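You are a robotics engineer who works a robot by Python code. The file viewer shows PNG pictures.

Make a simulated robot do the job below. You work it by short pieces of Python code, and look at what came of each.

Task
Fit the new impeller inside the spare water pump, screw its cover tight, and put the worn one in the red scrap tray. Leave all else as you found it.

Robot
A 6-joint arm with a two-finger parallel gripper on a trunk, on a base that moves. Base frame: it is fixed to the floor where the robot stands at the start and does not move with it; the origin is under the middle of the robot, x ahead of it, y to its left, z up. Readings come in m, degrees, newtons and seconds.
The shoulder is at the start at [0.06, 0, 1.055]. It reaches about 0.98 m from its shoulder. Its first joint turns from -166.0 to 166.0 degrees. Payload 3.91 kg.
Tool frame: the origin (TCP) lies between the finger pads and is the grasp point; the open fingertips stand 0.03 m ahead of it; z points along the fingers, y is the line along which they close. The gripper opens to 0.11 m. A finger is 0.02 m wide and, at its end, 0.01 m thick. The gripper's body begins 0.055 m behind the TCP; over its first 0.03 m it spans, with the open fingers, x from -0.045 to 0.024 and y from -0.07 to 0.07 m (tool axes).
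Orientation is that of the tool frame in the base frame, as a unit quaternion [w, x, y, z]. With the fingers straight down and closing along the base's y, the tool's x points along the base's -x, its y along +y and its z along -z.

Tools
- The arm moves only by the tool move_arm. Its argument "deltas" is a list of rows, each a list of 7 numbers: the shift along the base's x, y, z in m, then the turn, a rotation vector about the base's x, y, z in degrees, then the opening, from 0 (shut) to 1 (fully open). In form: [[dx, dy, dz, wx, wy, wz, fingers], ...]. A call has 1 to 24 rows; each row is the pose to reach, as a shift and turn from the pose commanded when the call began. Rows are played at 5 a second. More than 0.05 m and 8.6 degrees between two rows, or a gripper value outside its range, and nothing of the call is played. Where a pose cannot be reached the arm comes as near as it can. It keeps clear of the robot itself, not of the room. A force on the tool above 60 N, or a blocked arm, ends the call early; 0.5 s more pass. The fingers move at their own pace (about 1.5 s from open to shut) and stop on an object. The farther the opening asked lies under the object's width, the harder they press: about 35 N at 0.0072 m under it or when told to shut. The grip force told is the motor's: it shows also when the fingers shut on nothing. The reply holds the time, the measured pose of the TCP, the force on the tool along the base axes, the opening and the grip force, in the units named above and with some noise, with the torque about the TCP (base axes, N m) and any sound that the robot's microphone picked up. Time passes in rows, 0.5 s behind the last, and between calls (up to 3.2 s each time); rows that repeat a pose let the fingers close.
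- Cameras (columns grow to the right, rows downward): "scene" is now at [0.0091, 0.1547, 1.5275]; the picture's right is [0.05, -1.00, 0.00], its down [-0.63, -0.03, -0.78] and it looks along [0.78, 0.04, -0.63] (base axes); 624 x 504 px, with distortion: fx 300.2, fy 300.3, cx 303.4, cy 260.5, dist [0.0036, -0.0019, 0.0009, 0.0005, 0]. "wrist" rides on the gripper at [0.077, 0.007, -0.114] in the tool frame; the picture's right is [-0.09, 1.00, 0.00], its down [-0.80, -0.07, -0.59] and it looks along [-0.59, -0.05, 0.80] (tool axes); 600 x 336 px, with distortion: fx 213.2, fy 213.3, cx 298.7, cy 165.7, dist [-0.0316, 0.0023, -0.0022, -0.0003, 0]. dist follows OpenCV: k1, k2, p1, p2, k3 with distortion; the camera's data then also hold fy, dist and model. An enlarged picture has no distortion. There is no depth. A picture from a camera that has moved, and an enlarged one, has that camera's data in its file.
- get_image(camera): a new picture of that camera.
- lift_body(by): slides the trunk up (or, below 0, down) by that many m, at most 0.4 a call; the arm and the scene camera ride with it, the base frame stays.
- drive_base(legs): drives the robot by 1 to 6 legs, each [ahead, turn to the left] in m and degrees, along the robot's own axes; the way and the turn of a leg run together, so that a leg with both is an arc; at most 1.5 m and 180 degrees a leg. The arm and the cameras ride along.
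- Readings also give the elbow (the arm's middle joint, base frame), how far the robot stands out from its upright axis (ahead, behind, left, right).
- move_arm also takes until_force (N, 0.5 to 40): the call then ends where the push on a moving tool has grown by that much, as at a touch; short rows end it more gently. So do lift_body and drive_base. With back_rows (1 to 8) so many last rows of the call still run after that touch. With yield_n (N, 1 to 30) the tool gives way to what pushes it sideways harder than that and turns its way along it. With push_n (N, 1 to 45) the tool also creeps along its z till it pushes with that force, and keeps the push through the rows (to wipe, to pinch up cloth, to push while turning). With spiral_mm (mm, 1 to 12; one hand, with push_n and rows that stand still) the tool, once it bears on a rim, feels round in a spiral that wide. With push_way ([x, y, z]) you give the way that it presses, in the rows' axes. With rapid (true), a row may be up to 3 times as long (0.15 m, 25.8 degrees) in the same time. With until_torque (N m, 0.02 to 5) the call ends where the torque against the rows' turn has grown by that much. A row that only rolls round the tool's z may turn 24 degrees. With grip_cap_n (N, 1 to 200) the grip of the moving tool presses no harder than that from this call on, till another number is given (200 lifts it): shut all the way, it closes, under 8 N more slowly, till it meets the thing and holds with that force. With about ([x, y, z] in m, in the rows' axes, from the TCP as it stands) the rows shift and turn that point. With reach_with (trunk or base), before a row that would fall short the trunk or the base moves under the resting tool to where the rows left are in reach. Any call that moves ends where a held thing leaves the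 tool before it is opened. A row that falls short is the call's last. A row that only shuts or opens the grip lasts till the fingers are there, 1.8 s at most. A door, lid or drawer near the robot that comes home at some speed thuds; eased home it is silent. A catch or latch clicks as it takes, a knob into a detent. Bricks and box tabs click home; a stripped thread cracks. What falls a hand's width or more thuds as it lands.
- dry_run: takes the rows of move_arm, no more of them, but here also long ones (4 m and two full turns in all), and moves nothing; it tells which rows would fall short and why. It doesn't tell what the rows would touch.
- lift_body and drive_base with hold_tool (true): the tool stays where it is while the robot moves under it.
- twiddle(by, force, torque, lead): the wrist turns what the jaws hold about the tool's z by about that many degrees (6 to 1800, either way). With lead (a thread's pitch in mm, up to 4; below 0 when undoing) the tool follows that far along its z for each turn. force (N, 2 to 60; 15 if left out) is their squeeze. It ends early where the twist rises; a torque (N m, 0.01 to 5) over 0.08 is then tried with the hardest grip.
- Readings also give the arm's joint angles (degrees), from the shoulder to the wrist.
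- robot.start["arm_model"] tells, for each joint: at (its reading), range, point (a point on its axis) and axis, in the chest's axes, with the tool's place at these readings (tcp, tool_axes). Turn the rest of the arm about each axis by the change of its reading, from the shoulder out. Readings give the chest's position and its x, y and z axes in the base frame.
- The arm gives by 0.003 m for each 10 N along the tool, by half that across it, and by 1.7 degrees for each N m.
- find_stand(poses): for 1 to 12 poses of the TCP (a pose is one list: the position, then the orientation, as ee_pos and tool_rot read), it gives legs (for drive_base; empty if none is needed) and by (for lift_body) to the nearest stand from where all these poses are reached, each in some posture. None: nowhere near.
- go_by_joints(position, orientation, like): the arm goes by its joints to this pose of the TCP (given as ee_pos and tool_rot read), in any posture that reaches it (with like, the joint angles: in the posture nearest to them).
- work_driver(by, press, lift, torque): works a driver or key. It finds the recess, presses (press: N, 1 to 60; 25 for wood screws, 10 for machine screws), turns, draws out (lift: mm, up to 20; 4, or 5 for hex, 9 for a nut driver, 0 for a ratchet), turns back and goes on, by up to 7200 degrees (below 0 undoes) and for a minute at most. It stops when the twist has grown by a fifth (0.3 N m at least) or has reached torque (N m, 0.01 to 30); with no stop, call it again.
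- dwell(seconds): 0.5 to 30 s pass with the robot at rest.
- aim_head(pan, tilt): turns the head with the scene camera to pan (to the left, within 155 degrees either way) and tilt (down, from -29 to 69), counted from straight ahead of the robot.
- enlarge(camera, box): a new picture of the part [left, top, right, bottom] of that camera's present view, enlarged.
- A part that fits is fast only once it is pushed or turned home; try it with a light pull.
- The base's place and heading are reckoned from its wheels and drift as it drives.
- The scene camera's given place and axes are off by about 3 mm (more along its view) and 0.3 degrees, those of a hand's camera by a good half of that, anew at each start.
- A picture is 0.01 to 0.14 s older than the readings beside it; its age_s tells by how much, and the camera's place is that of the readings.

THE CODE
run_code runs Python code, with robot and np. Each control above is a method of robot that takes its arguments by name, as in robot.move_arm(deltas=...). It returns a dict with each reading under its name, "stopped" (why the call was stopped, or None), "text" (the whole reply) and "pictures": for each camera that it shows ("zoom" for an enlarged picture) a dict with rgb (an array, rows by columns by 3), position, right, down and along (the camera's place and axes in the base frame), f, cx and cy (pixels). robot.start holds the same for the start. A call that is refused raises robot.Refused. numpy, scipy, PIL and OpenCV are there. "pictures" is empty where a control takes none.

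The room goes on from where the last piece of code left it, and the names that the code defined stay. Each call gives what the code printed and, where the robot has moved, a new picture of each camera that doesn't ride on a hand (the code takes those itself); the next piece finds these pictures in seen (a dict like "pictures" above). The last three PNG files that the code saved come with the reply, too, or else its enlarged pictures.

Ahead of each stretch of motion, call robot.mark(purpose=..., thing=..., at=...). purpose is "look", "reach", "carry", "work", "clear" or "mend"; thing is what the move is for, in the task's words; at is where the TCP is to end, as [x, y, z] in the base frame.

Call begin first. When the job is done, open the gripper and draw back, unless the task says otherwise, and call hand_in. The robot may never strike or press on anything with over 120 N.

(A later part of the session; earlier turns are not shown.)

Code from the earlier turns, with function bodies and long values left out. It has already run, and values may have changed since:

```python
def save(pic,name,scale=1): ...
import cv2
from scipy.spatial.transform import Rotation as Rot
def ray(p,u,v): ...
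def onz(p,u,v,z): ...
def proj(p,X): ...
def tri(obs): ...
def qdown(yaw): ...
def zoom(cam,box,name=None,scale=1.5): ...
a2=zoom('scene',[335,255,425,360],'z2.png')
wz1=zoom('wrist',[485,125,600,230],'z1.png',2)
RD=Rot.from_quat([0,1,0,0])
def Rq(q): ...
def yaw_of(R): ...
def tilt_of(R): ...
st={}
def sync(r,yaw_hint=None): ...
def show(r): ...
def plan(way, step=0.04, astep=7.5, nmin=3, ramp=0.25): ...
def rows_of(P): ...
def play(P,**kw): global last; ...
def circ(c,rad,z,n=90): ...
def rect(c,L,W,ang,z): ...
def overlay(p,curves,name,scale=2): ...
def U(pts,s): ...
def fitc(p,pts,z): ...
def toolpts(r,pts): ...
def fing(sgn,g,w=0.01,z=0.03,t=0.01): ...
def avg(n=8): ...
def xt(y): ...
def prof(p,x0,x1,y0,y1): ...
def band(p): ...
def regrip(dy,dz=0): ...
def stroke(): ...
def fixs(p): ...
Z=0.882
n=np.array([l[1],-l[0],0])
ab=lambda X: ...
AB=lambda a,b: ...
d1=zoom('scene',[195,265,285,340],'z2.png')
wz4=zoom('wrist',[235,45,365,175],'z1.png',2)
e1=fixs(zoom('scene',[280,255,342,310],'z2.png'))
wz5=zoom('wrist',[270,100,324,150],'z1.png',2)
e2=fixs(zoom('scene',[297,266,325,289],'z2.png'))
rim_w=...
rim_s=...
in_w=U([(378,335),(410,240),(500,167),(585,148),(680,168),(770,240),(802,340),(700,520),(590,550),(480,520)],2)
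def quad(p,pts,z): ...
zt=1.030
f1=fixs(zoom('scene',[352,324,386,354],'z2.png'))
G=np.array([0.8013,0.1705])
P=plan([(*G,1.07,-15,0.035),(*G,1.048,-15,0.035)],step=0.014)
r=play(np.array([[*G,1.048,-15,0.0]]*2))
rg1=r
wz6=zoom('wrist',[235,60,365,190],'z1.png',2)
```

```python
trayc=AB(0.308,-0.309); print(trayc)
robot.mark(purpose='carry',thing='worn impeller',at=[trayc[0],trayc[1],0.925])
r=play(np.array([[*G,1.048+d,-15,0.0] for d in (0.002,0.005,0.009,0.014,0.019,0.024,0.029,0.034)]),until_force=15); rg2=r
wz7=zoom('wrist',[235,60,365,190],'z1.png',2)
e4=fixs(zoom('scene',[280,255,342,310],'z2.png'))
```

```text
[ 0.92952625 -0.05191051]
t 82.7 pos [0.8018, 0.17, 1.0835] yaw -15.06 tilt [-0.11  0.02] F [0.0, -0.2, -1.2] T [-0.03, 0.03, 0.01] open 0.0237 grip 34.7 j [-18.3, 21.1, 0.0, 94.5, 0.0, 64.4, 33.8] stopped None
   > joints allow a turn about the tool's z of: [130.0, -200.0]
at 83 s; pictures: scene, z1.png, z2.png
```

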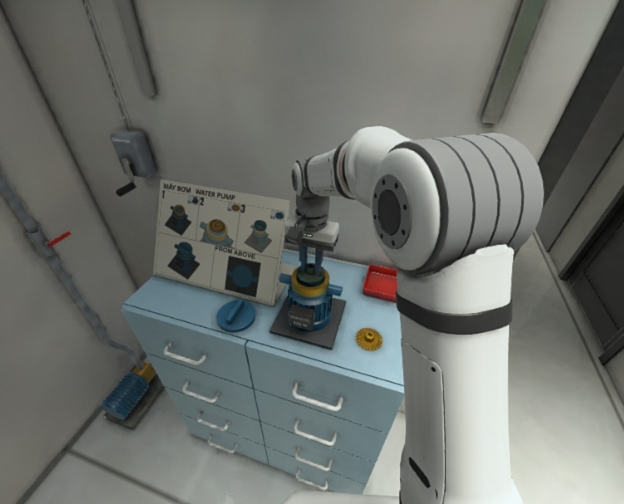

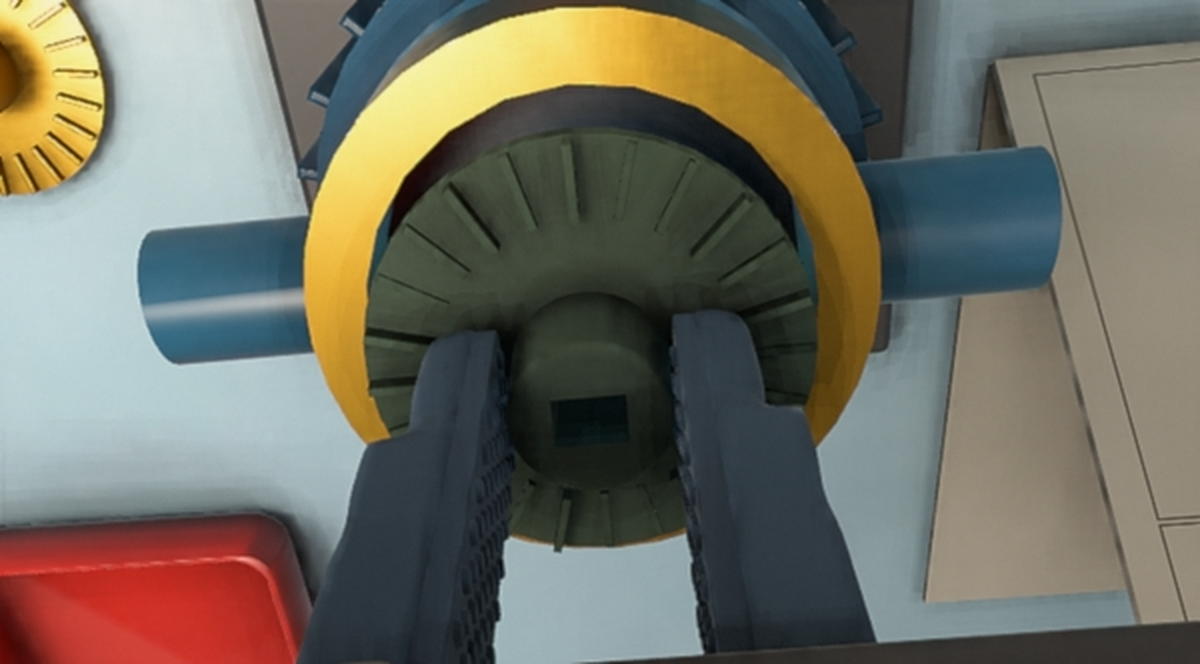

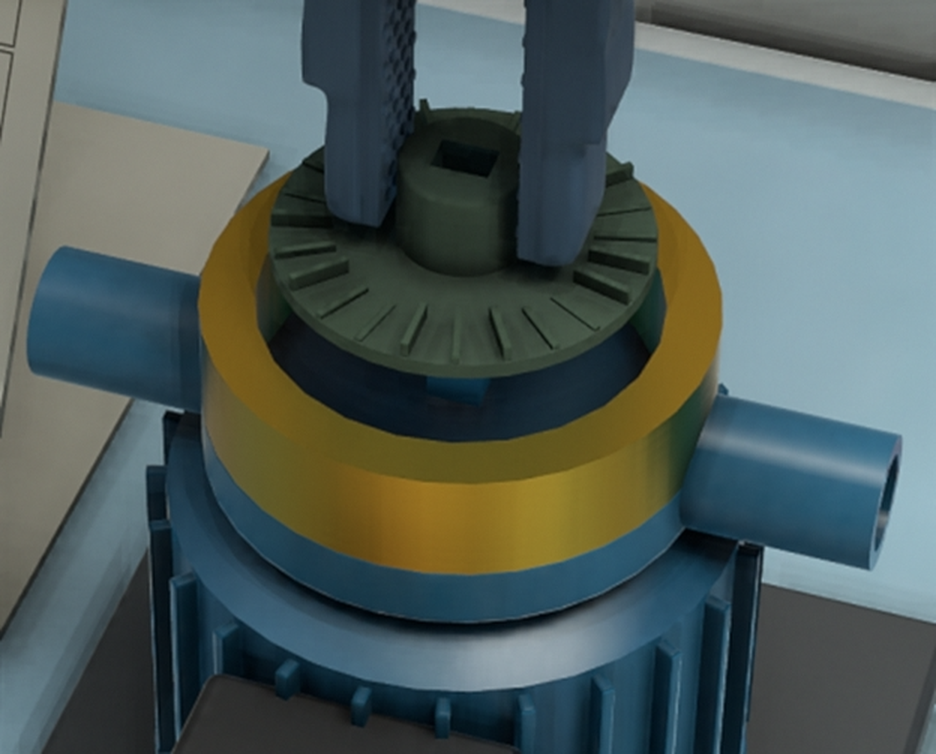

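```python
trayc=AB(0.306,-0.309)
P=plan([(*AB(0.19,-0.20),1.085,-15,0),(*AB(0.285,-0.295),1.03,-15,0),(*trayc,0.975,-15,0),(*trayc,0.94,-15,0)],step=0.035)
print(len(P),robot.dry_run(deltas=rows_of(P))['text'])
r=play(P)
w5=robot.get_image(camera='wrist')['pictures']['wrist']; save(w5,'z1.png',2)
e5=fixs(zoom('scene',[290,262,332,296],'z2.png'))
```

```text
13 every row is in reach
t 85.8 pos [0.9254, -0.0505, 0.9394] yaw -15.06 tilt [-0.11  0.02] F [0.1, -0.1, -0.4] T [0.01, -0.01, -0.01] open 0.0237 grip 34.6 j [5.1, 43.1, 0.0, 81.0, 0.0, 56.0, 10.4] stopped None
   > joints allow a turn about the tool's z of: [160.0, -180.0]
at 86 s; pictures: scene, z1.png, z2.png
```

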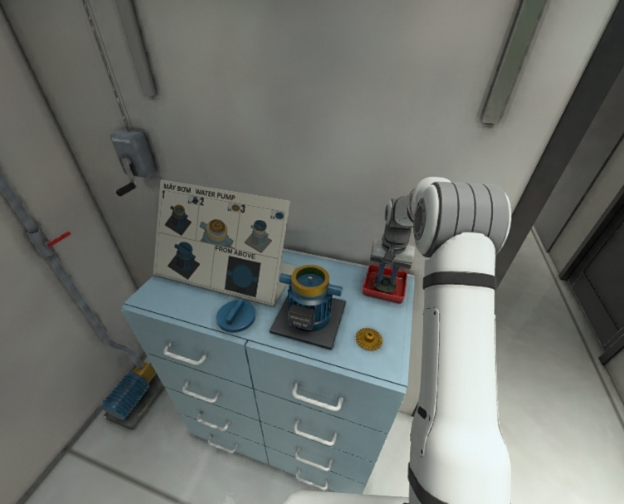

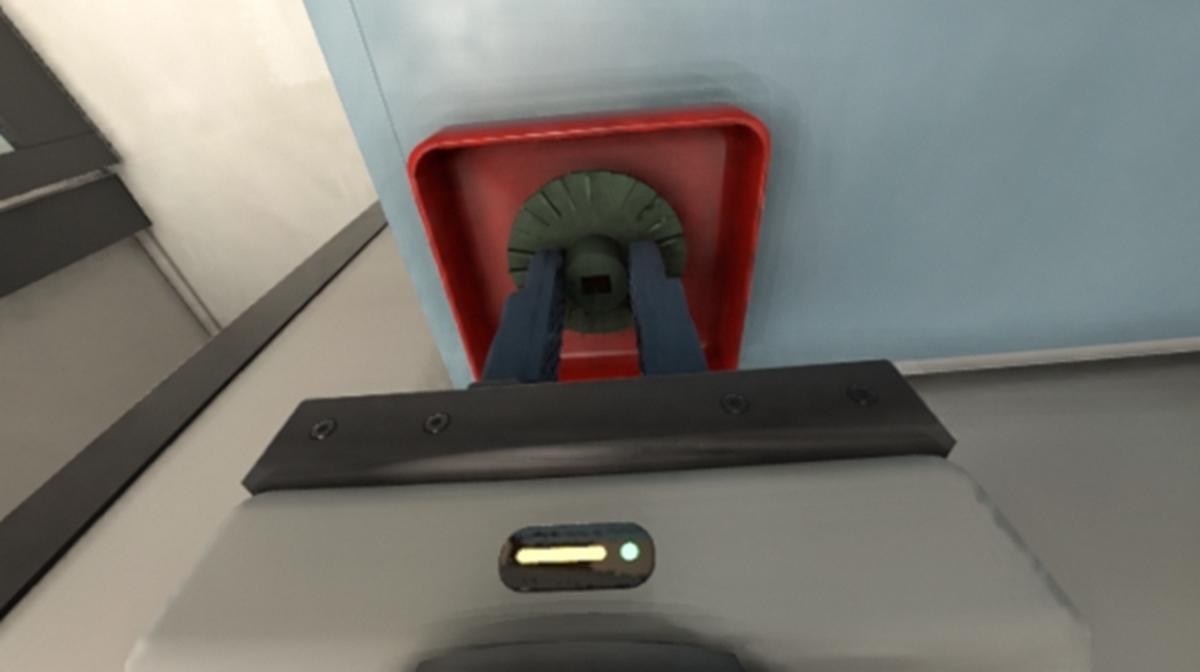

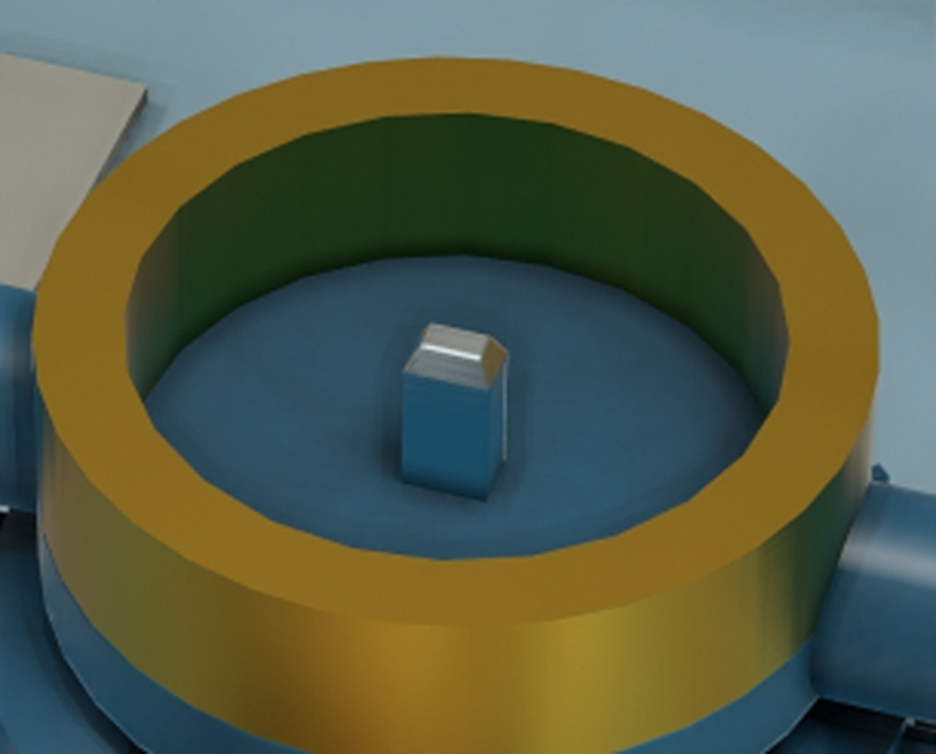

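```python
p=st['p'].copy(); y=st['yaw']
r=play(np.array([[p[0],p[1],z,y,0] for z in np.arange(0.936,0.914,-0.003)]),until_force=3)
st['p'][:2]=p[:2]; st['yaw']=y
if r['stopped']:
    robot.mark(purpose='clear',thing='worn impeller',at=[p[0],p[1],0.97])
    r=play(np.array([[*st['p'],y,0.042]]))
for z in (0.900,0.902,0.904): print('new slot',z,quad(f1,U([(467,226),(548,275),(515,318),(431,268)],1.5),z))
print('shaft base',quad(e5,U([(403,482),(487,500),(506,460),(422,442)],1.5),1.009))
print('shaft top',quad(e5,U([(419,349),(480,361),(491,336),(430,324)],1.5),1.027))
```

```text
t 87.8 pos [0.9273, -0.052, 0.9229] yaw -15.06 tilt [-0.11  0.02] F [-0.5, 0.7, -1.0] T [-0.02, 0.03, 0.0] open 0.0237 grip 34.7 j [5.2, 44.5, 0.0, 81.2, 0.0, 54.5, 10.3] stopped stopped in row 7: the force on the tool changed by as much as was asked; the commanded pose now lies on the row's line, as far along as the tool got
   > joints allow a turn about the tool's z of: [160.0, -180.0]
   > stopped in row 7: the force on the tool changed by as much as was asked; the commanded pose now lies on the row's line, as far along as the tool got
t 88.5 pos [0.9271, -0.0519, 0.9243] yaw -15.06 tilt [-0.13 -0.1 ] F [0.0, -0.2, -0.2] T [-0.01, 0.01, 0.0] open 0.0417 grip 0.1 j [5.1, 44.4, 0.0, 81.3, 0.0, 54.4, 10.4] stopped None
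   > mean force: [-0.14, 0.26, -0.09]
   > joints allow a turn about the tool's z of: [160.0, -180.0]
new slot 0.9 (array([0.737 , 0.0136]), np.float64(0.0104), np.float64(0.0075), np.float64(53.6), np.float64(53.7))
new slot 0.902 (array([0.7354, 0.014 ]), np.float64(0.0104), np.float64(0.0075), np.float64(53.6), np.float64(53.7))
new slot 0.904 (array([0.7339, 0.0145]), np.float64(0.0104), np.float64(0.0075), np.float64(53.6), np.float64(53.7))
shaft base (array([0.8012, 0.1703]), np.float64(0.0099), np.float64(0.007), np.float64(76.2), np.float64(74.6))
shaft top (array([0.8029, 0.1706]), np.float64(0.0071), np.float64(0.0044), np.float64(77.2), np.float64(76.2))
at 89 s; pictures: scene
```

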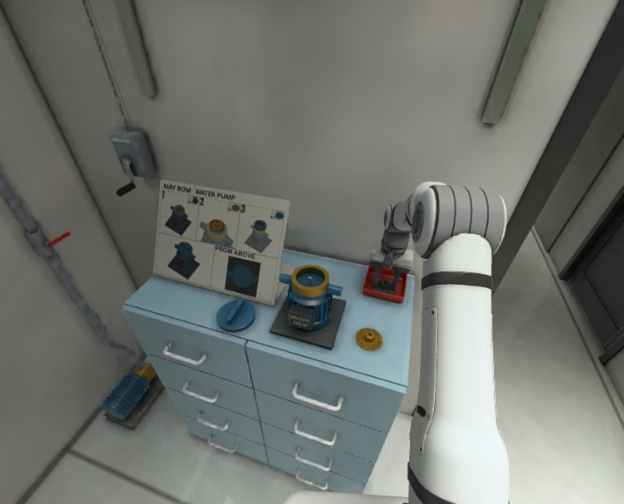

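```python
print('spout end',tri([(wz4,*U((163,345),2)),(e1,*U((886,502),1.5))]))
for z in (1.005,1.01): 
    X=onz(wz4,*U((157,330),2),z); print(X,ab(X))
N=np.array([0.7356,0.0140])
Xs=onz(wz4,*U((157,330),2),1.008)[:2]
for yw in (-36.5,-50,-60):
    R=Rot.from_euler('z',yw,degrees=True)*RD
    print(yw,[R.inv().apply([*(Xs+k*n[:2]-N),0]).round(4) for k in(-0.012,0.012)])
# gripper half width from the scene picture at the cover's spot
cur=[toolpts(dict(ee_pos=[0.7883,0.3729,0.9246],tool_rot=qdown(-15.06)),[(0.024,-0.07,z),(0.024,0.07,z),(-0.045,0.07,z),(-0.045,-0.07,z),(0.024,-0.07,z)]) for z in(-0.055,-0.085,-0.11)]
overlay(fixs(d1),cur,'z1.png',1.5)
```

```text
spout end (array([0.77616638, 0.09211301, 1.01058939]), [array([ 2.5, -3.5]), array([ 4.9, -4. ])])
[0.77534013 0.08804417 1.005     ] [ 0.1226 -0.2142]
[0.77420956 0.09070324 1.01      ] [ 0.1208 -0.2119]
-36.5 [array([0.0248, 0.0797, 0.    ]), array([0.0024, 0.0884, 0.    ])]
-50 [array([0.0427, 0.0717, 0.    ]), array([0.023 , 0.0854, 0.    ])]
-60 [array([0.0545, 0.0632, 0.    ]), array([0.0375, 0.0801, 0.    ])]
at 89 s; pictures: z1.png
```

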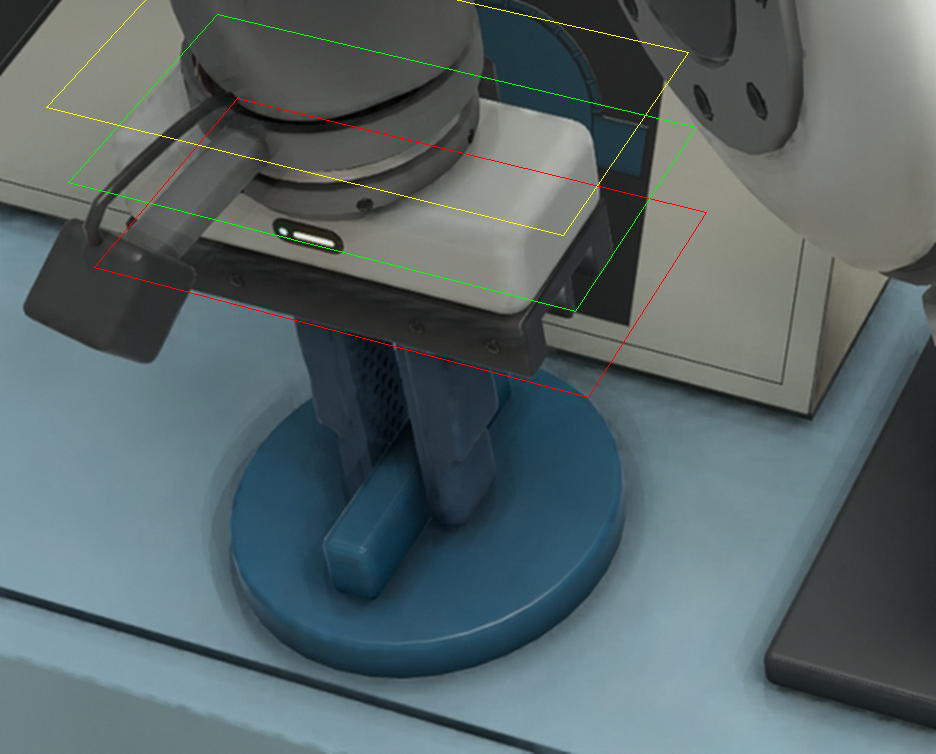

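```python
robot.mark(purpose='reach',thing='new impeller',at=[N[0],N[1],0.921])
p=st['p'].copy()
P=plan([(p[0]-0.003,p[1]+0.001,0.962,-15,0.042),(*AB(0.21,-0.306),0.98,-25,0.042),(*N,0.958,-36.5,0.042)],step=0.03)
print(len(P)); r=play(P); rh2=r
wz8=zoom('wrist',[235,45,365,175],'z1.png',2)
wz9=zoom('wrist',[270,100,324,150],'z3.png',2)
f2=fixs(zoom('scene',[340,300,400,355],'z2.png'))
```

```text
11
t 91.1 pos [0.7351, 0.0153, 0.9579] yaw -36.47 tilt [ 0.11 -0.04] F [0.4, 0.4, -0.4] T [0.03, 0.03, -0.01] open 0.0417 grip 0.1 j [-1.6, 19.1, 0.0, 120.4, -0.2, 40.4, 38.7] stopped None
   > joints allow a turn about the tool's z of: [130.0, -210.0]
at 91 s; pictures: scene, z1.png, z3.png, z2.png
```

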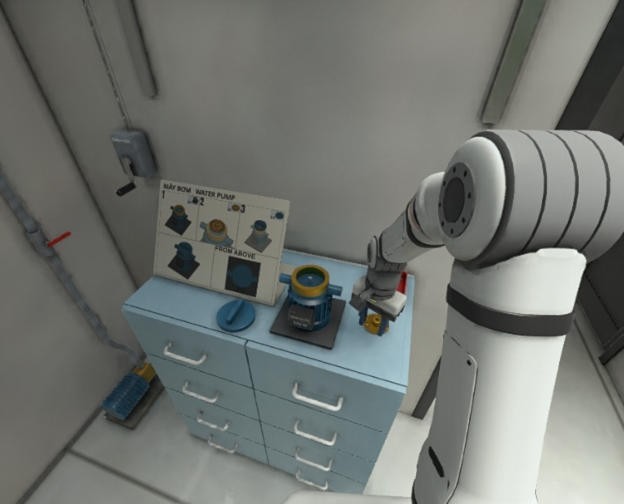

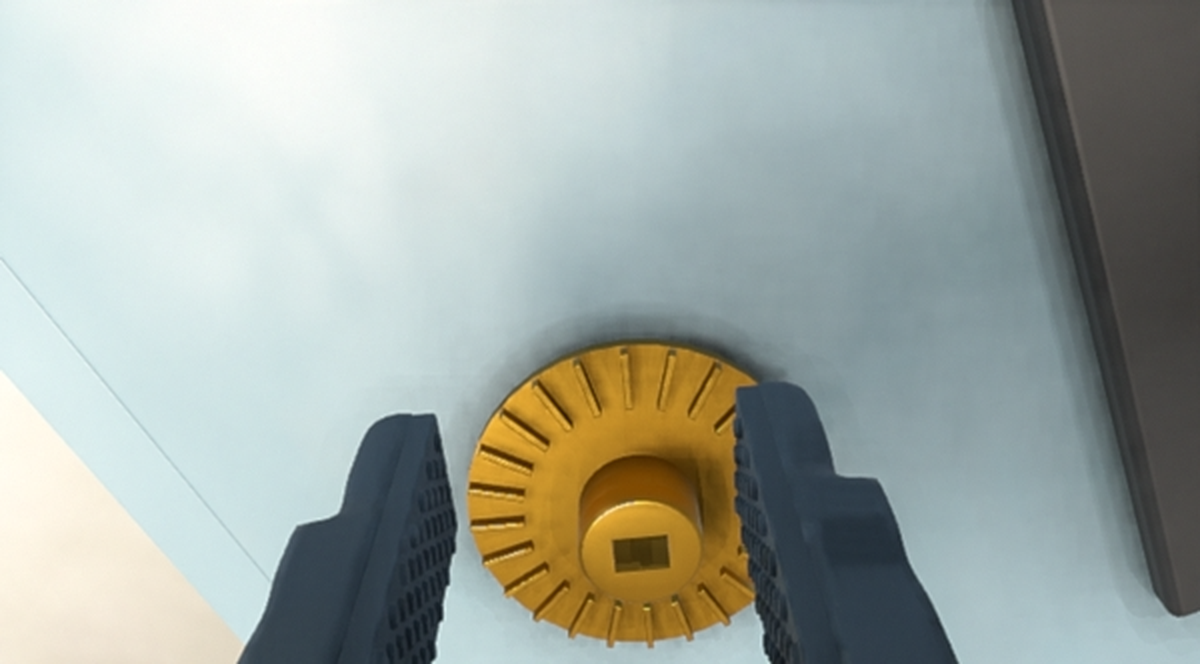

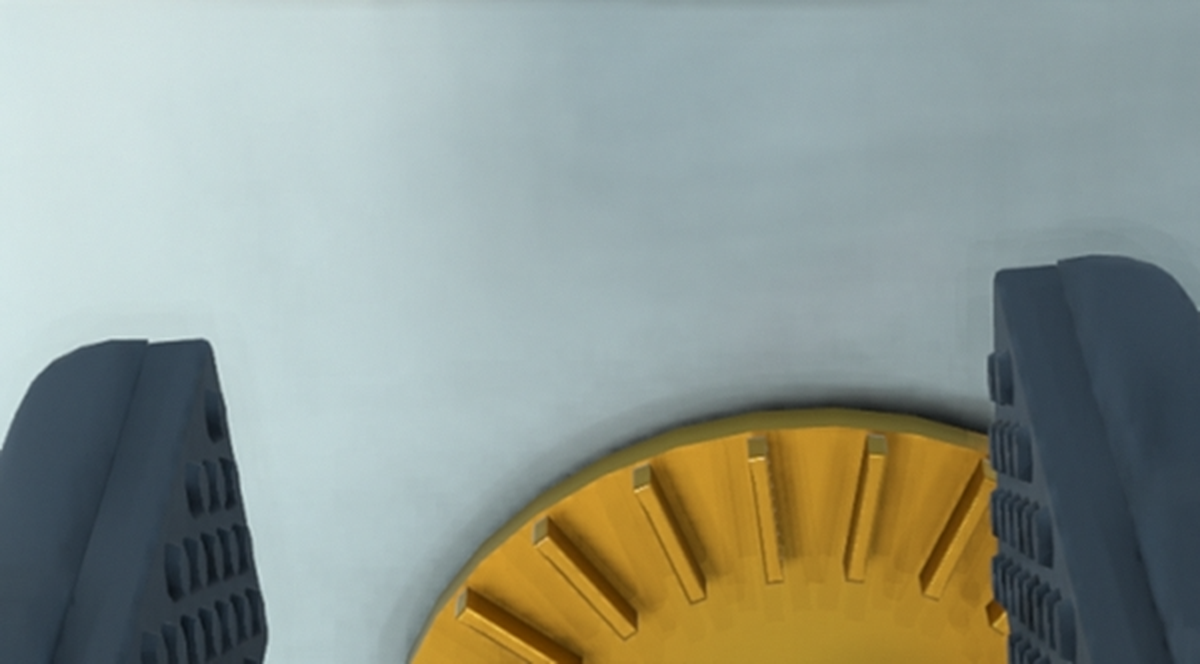

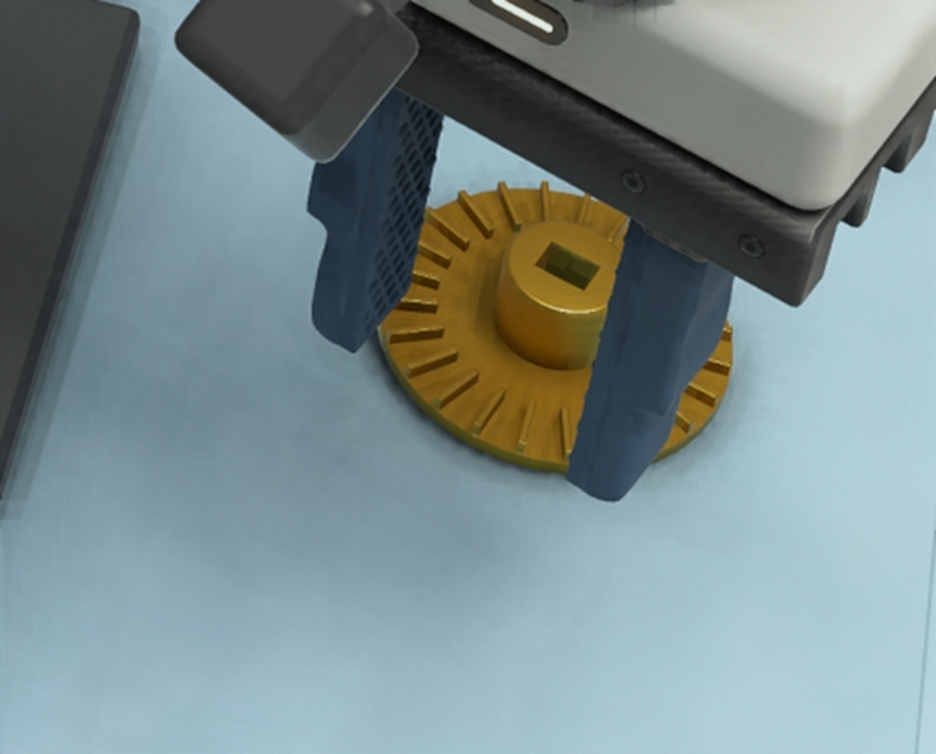

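```python
print('slot',tri([(wz8,*U((640.5,553.5),2)),(f2,*U((568,266),1.5))]))
print(quad(wz8,U([(612,539),(667,534),(670,568),(616,573)],2),0.902))
print(quad(f2,U([(554,241),(601,266),(582,291),(535,265)],1.5),0.902))
print(rh2['text'])
print({k:v for k,v in f2.items() if k!='rgb'}); print({k:v for k,v in f1.items() if k!='rgb'})
w6=robot.get_image(camera='wrist')['pictures']['wrist']; save(w6,'z1.png',2)
g1=zoom('scene',[262,245,425,375],'z2.png')
```

```text
slot (array([0.75990346, 0.00208239, 0.92648795]), [array([-8.5, 19.7]), array([-21.7,  13.6])])
(array([ 7.688e-01, -4.000e-04]), np.float64(0.0103), np.float64(0.0077), np.float64(54.8), np.float64(55.0))
(array([ 0.7864, -0.011 ]), np.float64(0.0102), np.float64(0.0078), np.float64(54.9), np.float64(55.1))
t: 91.1
ee_pos: [0.7351, 0.0153, 0.9579]
tool_rot: [0.001, 0.313, 0.95, 0.0]
ft_force: [0.4, 0.4, -0.4]
ft_torque: [0.03, 0.03, -0.01]
opening: 0.0417
finger_force: 0.1
joint angles: [-1.6, 19.1, 0.0, 120.4, -0.2, 40.4, 38.7]
elbow: [0.4699, 0.0015, 1.4169]
joints allow a turn about the tool's z of: [130.0, -210.0]
trunk travel left (down, up): [-0.48, 0.13]
robot x, y, heading: [0.2389, 0.0007, 0.6]
stands out: [0.549, 0.26, 0.263, 0.263]
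chest position: [0.2395, -0.0008, 1.0543]
chest axes: [[1.0, 0.0093, 0.0], [-0.0093, 1.0, -0.0001], [0.0, 0.0001, 1.0]]
head pan, tilt: [3.1, 39.0]
{'position': array([0.2479, 0.1533, 1.5275]), 'right': array([ 6.39e-02, -9.98e-01, -1.00e-04]), 'down': array([-0.6284, -0.0402, -0.7769]), 'along': array([ 0.7753,  0.0497, -0.6297]), 'f': 2750.1, 'cx': -301.07513, 'cy': -350.92463000000004, 'age_s': 0.038}
{'position': array([0.2478, 0.1534, 1.5274]), 'right': array([ 0.0639, -0.998 ,  0.    ]), 'down': array([-0.6284, -0.0403, -0.7769]), 'along': array([ 0.7753,  0.0497, -0.6296]), 'f': 4609.1, 'cx': -699.49183, 'cy': -934.34633, 'age_s': 0.038}
at 91 s; pictures: z1.png, z2.png
```

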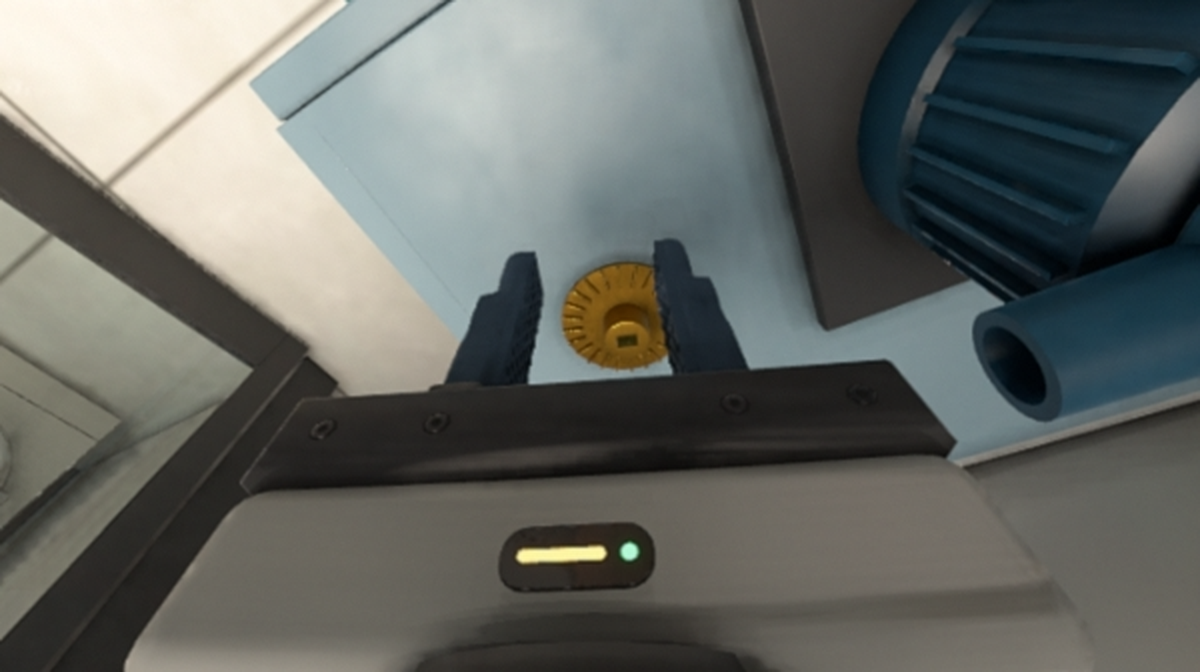

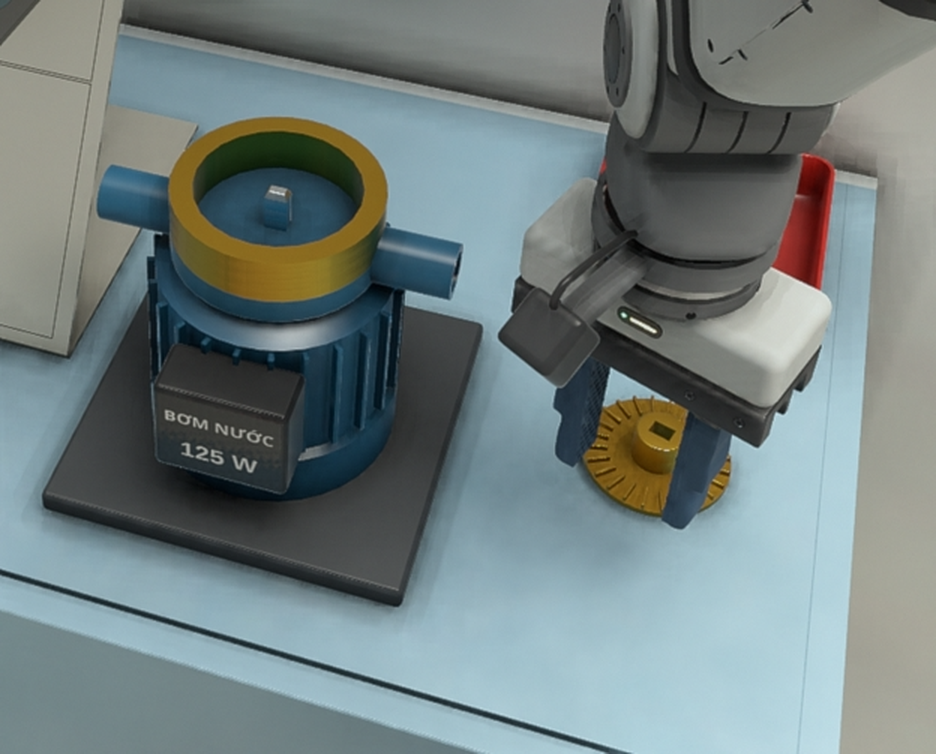

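```python
print('w6',onz(w6,*U((627,341),2),0.902),'g1',onz(fixs(g1),*U((662,430),1.5),0.902), w6['age_s'],g1['age_s'],wz8['age_s'])
wz10=zoom('wrist',[270,120,360,200],'z1.png',2)
f3=fixs(zoom('scene',[350,300,402,345],'z2.png'))
print(wz10['age_s'],f3['age_s'])
```

```text
w6 [ 0.78800794 -0.00990458  0.902     ] g1 [ 0.7869818  -0.01102502  0.902     ] 0.04 0.038 0.04
0.04 0.038
at 91 s; pictures: z1.png, z2.png
```

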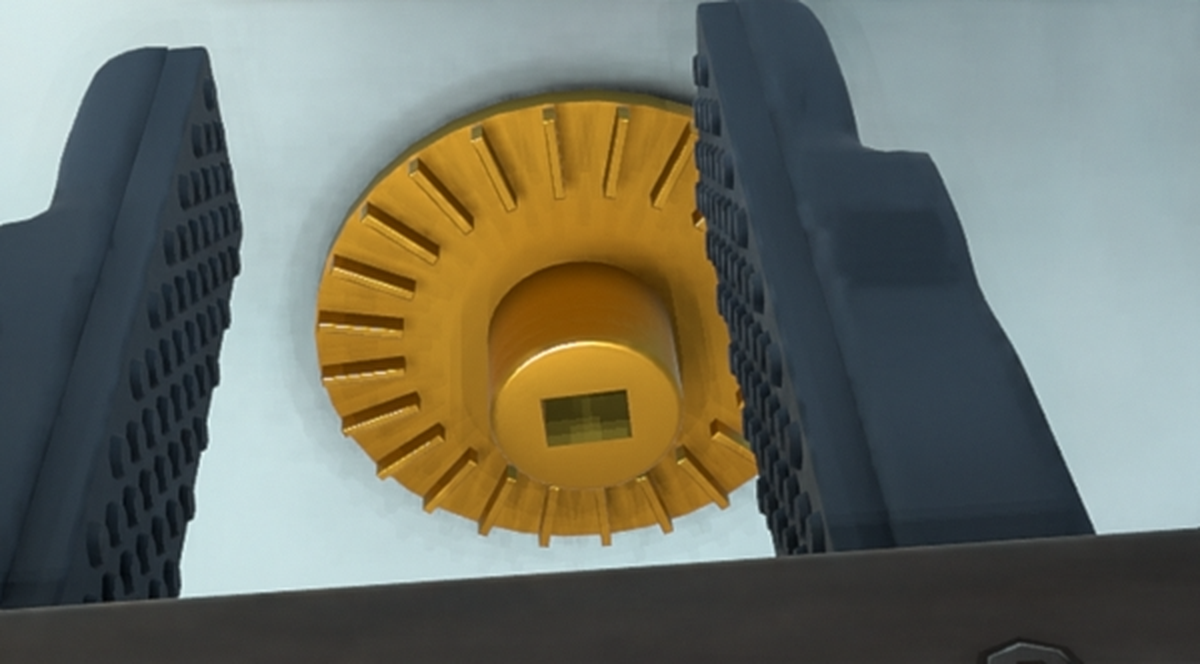

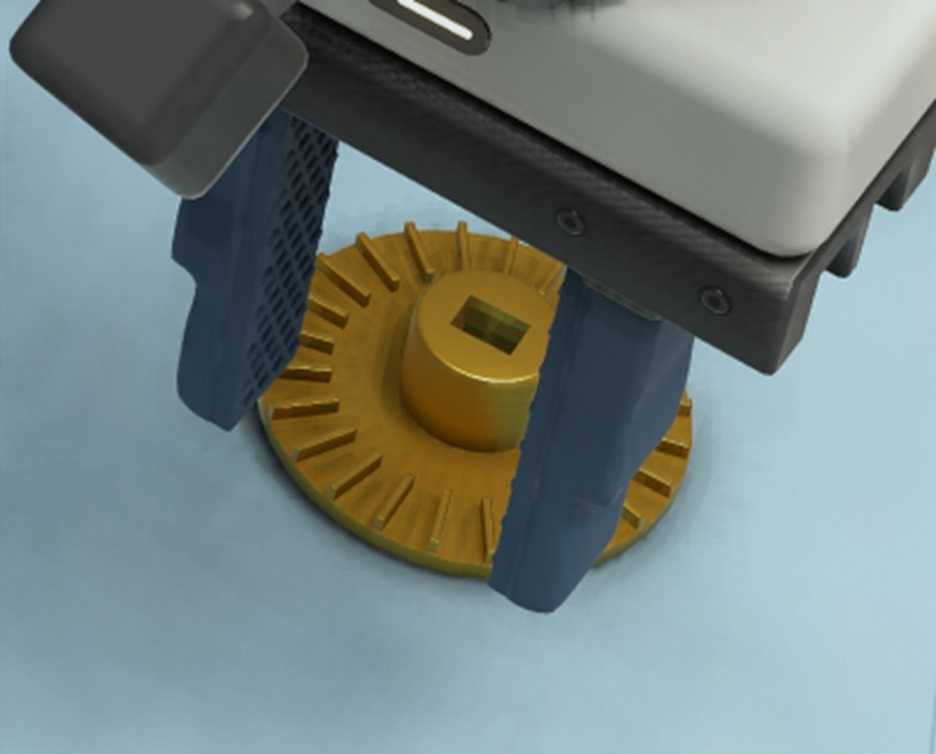

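```python
for z in (0.901,0.903):
    print(quad(wz10,U([(541,399),(627,389),(633,437),(547,447)],2),z), quad(f3,U([(473,295),(532,324),(510,356),(451,324)],1.5),z))
print(tri([(wz10,*U((587,418),2)),(f3,*U((491.5,325),1.5))]))
# the worn hub in the hand, as a reference (tool frame)
def intool(r,X): return Rq(r['tool_rot']).inv().apply(np.array(X)-np.array(r['ee_pos']))
q=quad(wz6,U([(550,402),(626,394),(630,441),(555,447)],2),1.030); print('worn in hand',q,intool(rg1,[*q[0],1.030]).round(4))
Nn=np.array([0.7868,-0.0102]); print(ab(np.array([*Nn,Z])))
R=Rot.from_euler('z',-35.3,degrees=True)*RD
print([R.inv().apply([*(Xs+k*n[:2]-Nn),0]).round(4) for k in(-0.012,0.012)])
```

```text
(array([ 0.789 , -0.0103]), np.float64(0.0107), np.float64(0.0076), np.float64(57.0), np.float64(56.5)) (array([ 0.7872, -0.0115]), np.float64(0.0103), np.float64(0.0078), np.float64(56.4), np.float64(56.6))
(array([ 0.7877, -0.0094]), np.float64(0.0105), np.float64(0.0075), np.float64(57.0), np.float64(56.5)) (array([ 0.7855, -0.011 ]), np.float64(0.0103), np.float64(0.0078), np.float64(56.4), np.float64(56.6))
(array([ 0.79373121, -0.01359848,  0.89346277]), [array([ 0.1, -0.4]), array([ 0.3, -0.2])])
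worn in hand (array([0.8009, 0.1707]), np.float64(0.0108), np.float64(0.0075), np.float64(76.1), np.float64(74.8)) [-0.0001 -0.0007  0.0193]
[ 0.1593 -0.306 ]
[array([0.0789, 0.0703, 0.    ]), array([0.0563, 0.0786, 0.    ])]
at 91 s; pictures: none, as the robot has not moved
```

```python
Nn=np.array([0.7872,-0.0102])
robot.mark(purpose='reach',thing='new impeller',at=[Nn[0],Nn[1],0.921])
P=plan([(*(0.25*st['p'][:2]+0.75*Nn),0.953,-34.4,0.042),(*Nn,0.941,-33.7,0.042)],step=0.018)
print(len(P)); r=play(P); rh3=r
wz11=zoom('wrist',[235,60,365,190],'z1.png',2)
f4=fixs(zoom('scene',[350,300,402,345],'z2.png'))
```

```text
5
t 92.6 pos [0.787, -0.0095, 0.9411] yaw -33.83 tilt [-0.11  0.03] F [-0.2, -0.3, 0.6] T [0.0, 0.0, 0.04] open 0.0417 grip 0.0 j [1.7, 26.4, 0.0, 111.6, 0.0, 42.1, 32.8] stopped None
   > joints allow a turn about the tool's z of: [140.0, -200.0]
at 93 s; pictures: scene, z1.png, z2.png
```

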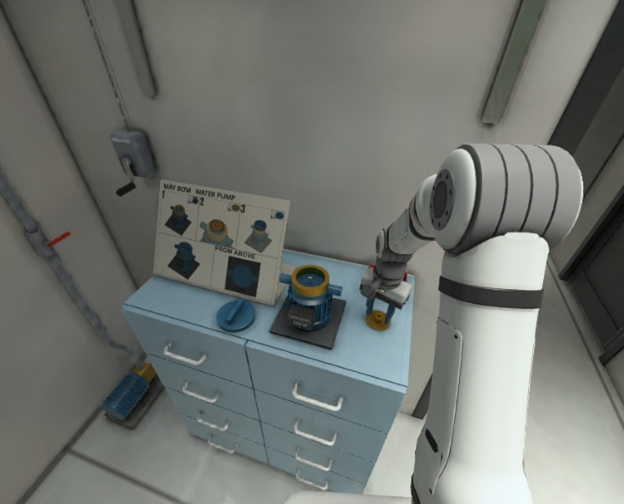

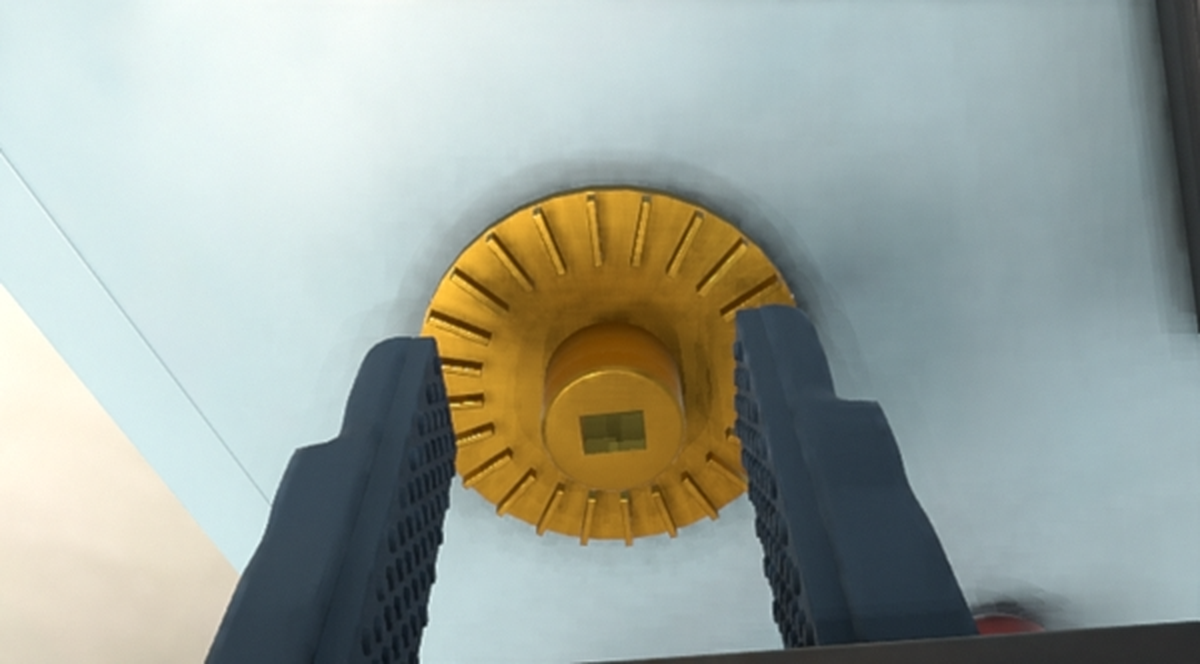

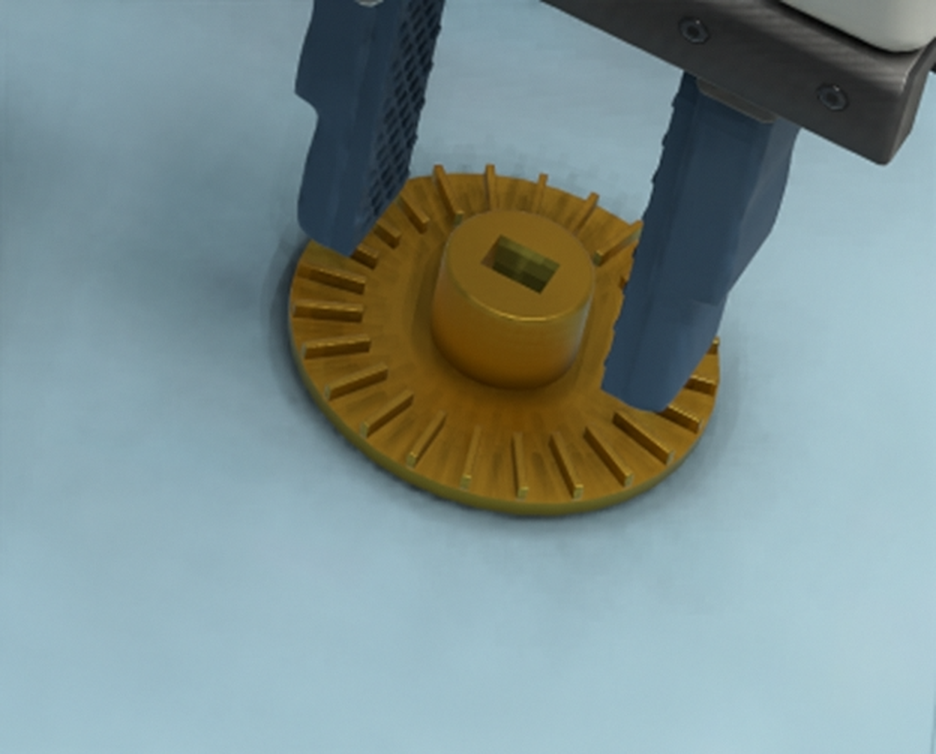

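```python
q=quad(wz11,U([(579,417),(644,410),(647,449),(584,455)],2),0.902); print(q,intool(rh3,[*q[0],0.902]).round(4))
print(quad(f4,U([(501,236),(560,264),(541,294),(480,263)],1.5),0.902))
wz12=zoom('wrist',[235,60,365,190],'z1.png',2)
f5=fixs(zoom('scene',[350,300,402,345],'z2.png'))
def shift(a,b,box):
    x0,y0,x1,y1=box
    A=a['rgb'][y0:y1,x0:x1].astype(np.float32); B=b['rgb'][y0:y1,x0:x1].astype(np.float32)
    return cv2.phaseCorrelate(A[...,0]-A[...,2],B[...,0]-B[...,2])
print(shift(wz11,wz12,(230,80,360,280)),shift(f4,f5,(250,120,400,350)))
```

```text
(array([ 0.8009, -0.0155]), np.float64(0.0106), np.float64(0.0074), np.float64(57.7), np.float64(56.8)) [-0.015   0.0028  0.0391]
(array([ 0.7994, -0.0175]), np.float64(0.0105), np.float64(0.0074), np.float64(57.5), np.float64(57.3))
((0.5012236198653284, 0.015792811181682964), 1.0397989600146258) ((-0.017174091544561065, -0.016311159760718397), 1.0243018883599175)
at 93 s; pictures: z1.png, z2.png
```

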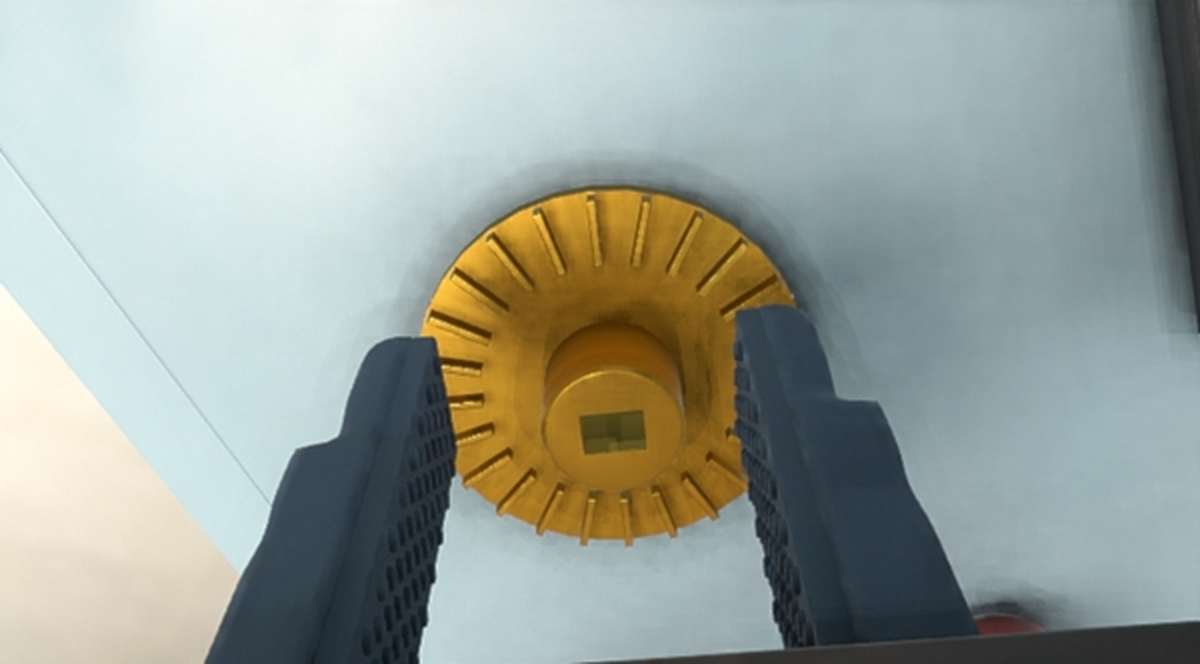

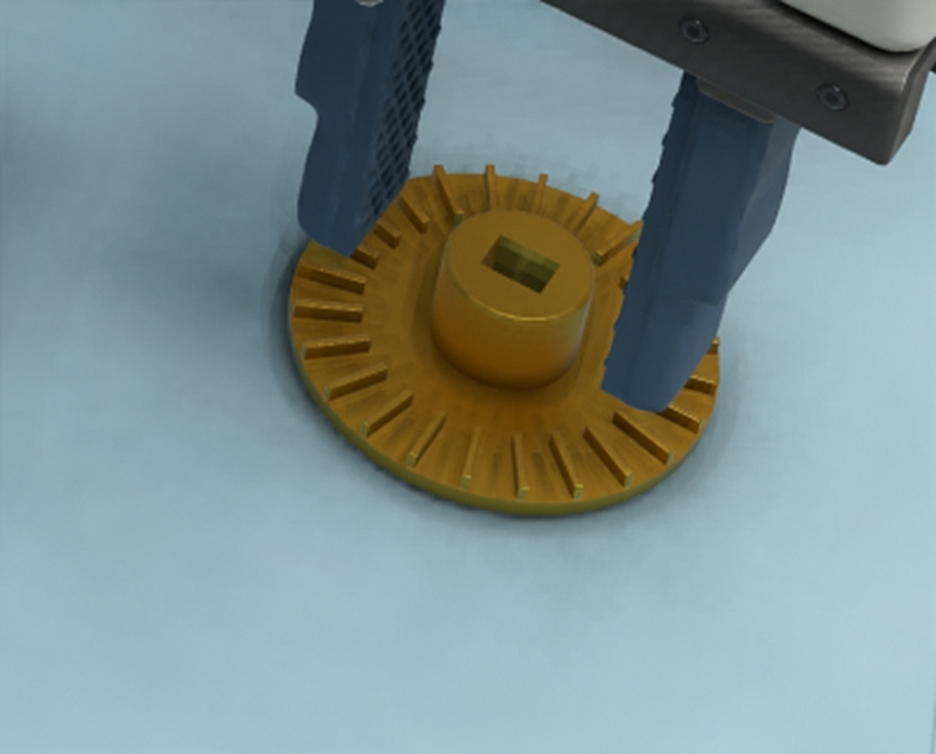

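```python
Nn=np.array([0.8008,-0.0158])
robot.mark(purpose='reach',thing='new impeller',at=[Nn[0],Nn[1],0.921])
P=plan([(*(0.1*st['p'][:2]+0.9*Nn),0.932,-33.0,0.040),(*Nn,0.9205,-32.9,0.038)],step=0.009)
print(len(P)); r=play(P); rh4=r
wz13=zoom('wrist',[235,60,365,190],'z1.png',2)
f6=fixs(zoom('scene',[350,300,402,345],'z2.png'))
```

```text
5
t 94.0 pos [0.8009, -0.0159, 0.9218] yaw -32.99 tilt [-0.25 -0.04] F [-0.4, 0.2, -0.2] T [-0.02, 0.0, 0.0] open 0.0377 grip 0.1 j [2.2, 29.9, 0.0, 109.5, -0.1, 40.8, 31.4] stopped None
   > joints allow a turn about the tool's z of: [140.0, -200.0]
at 94 s; pictures: scene, z1.png, z2.png
```

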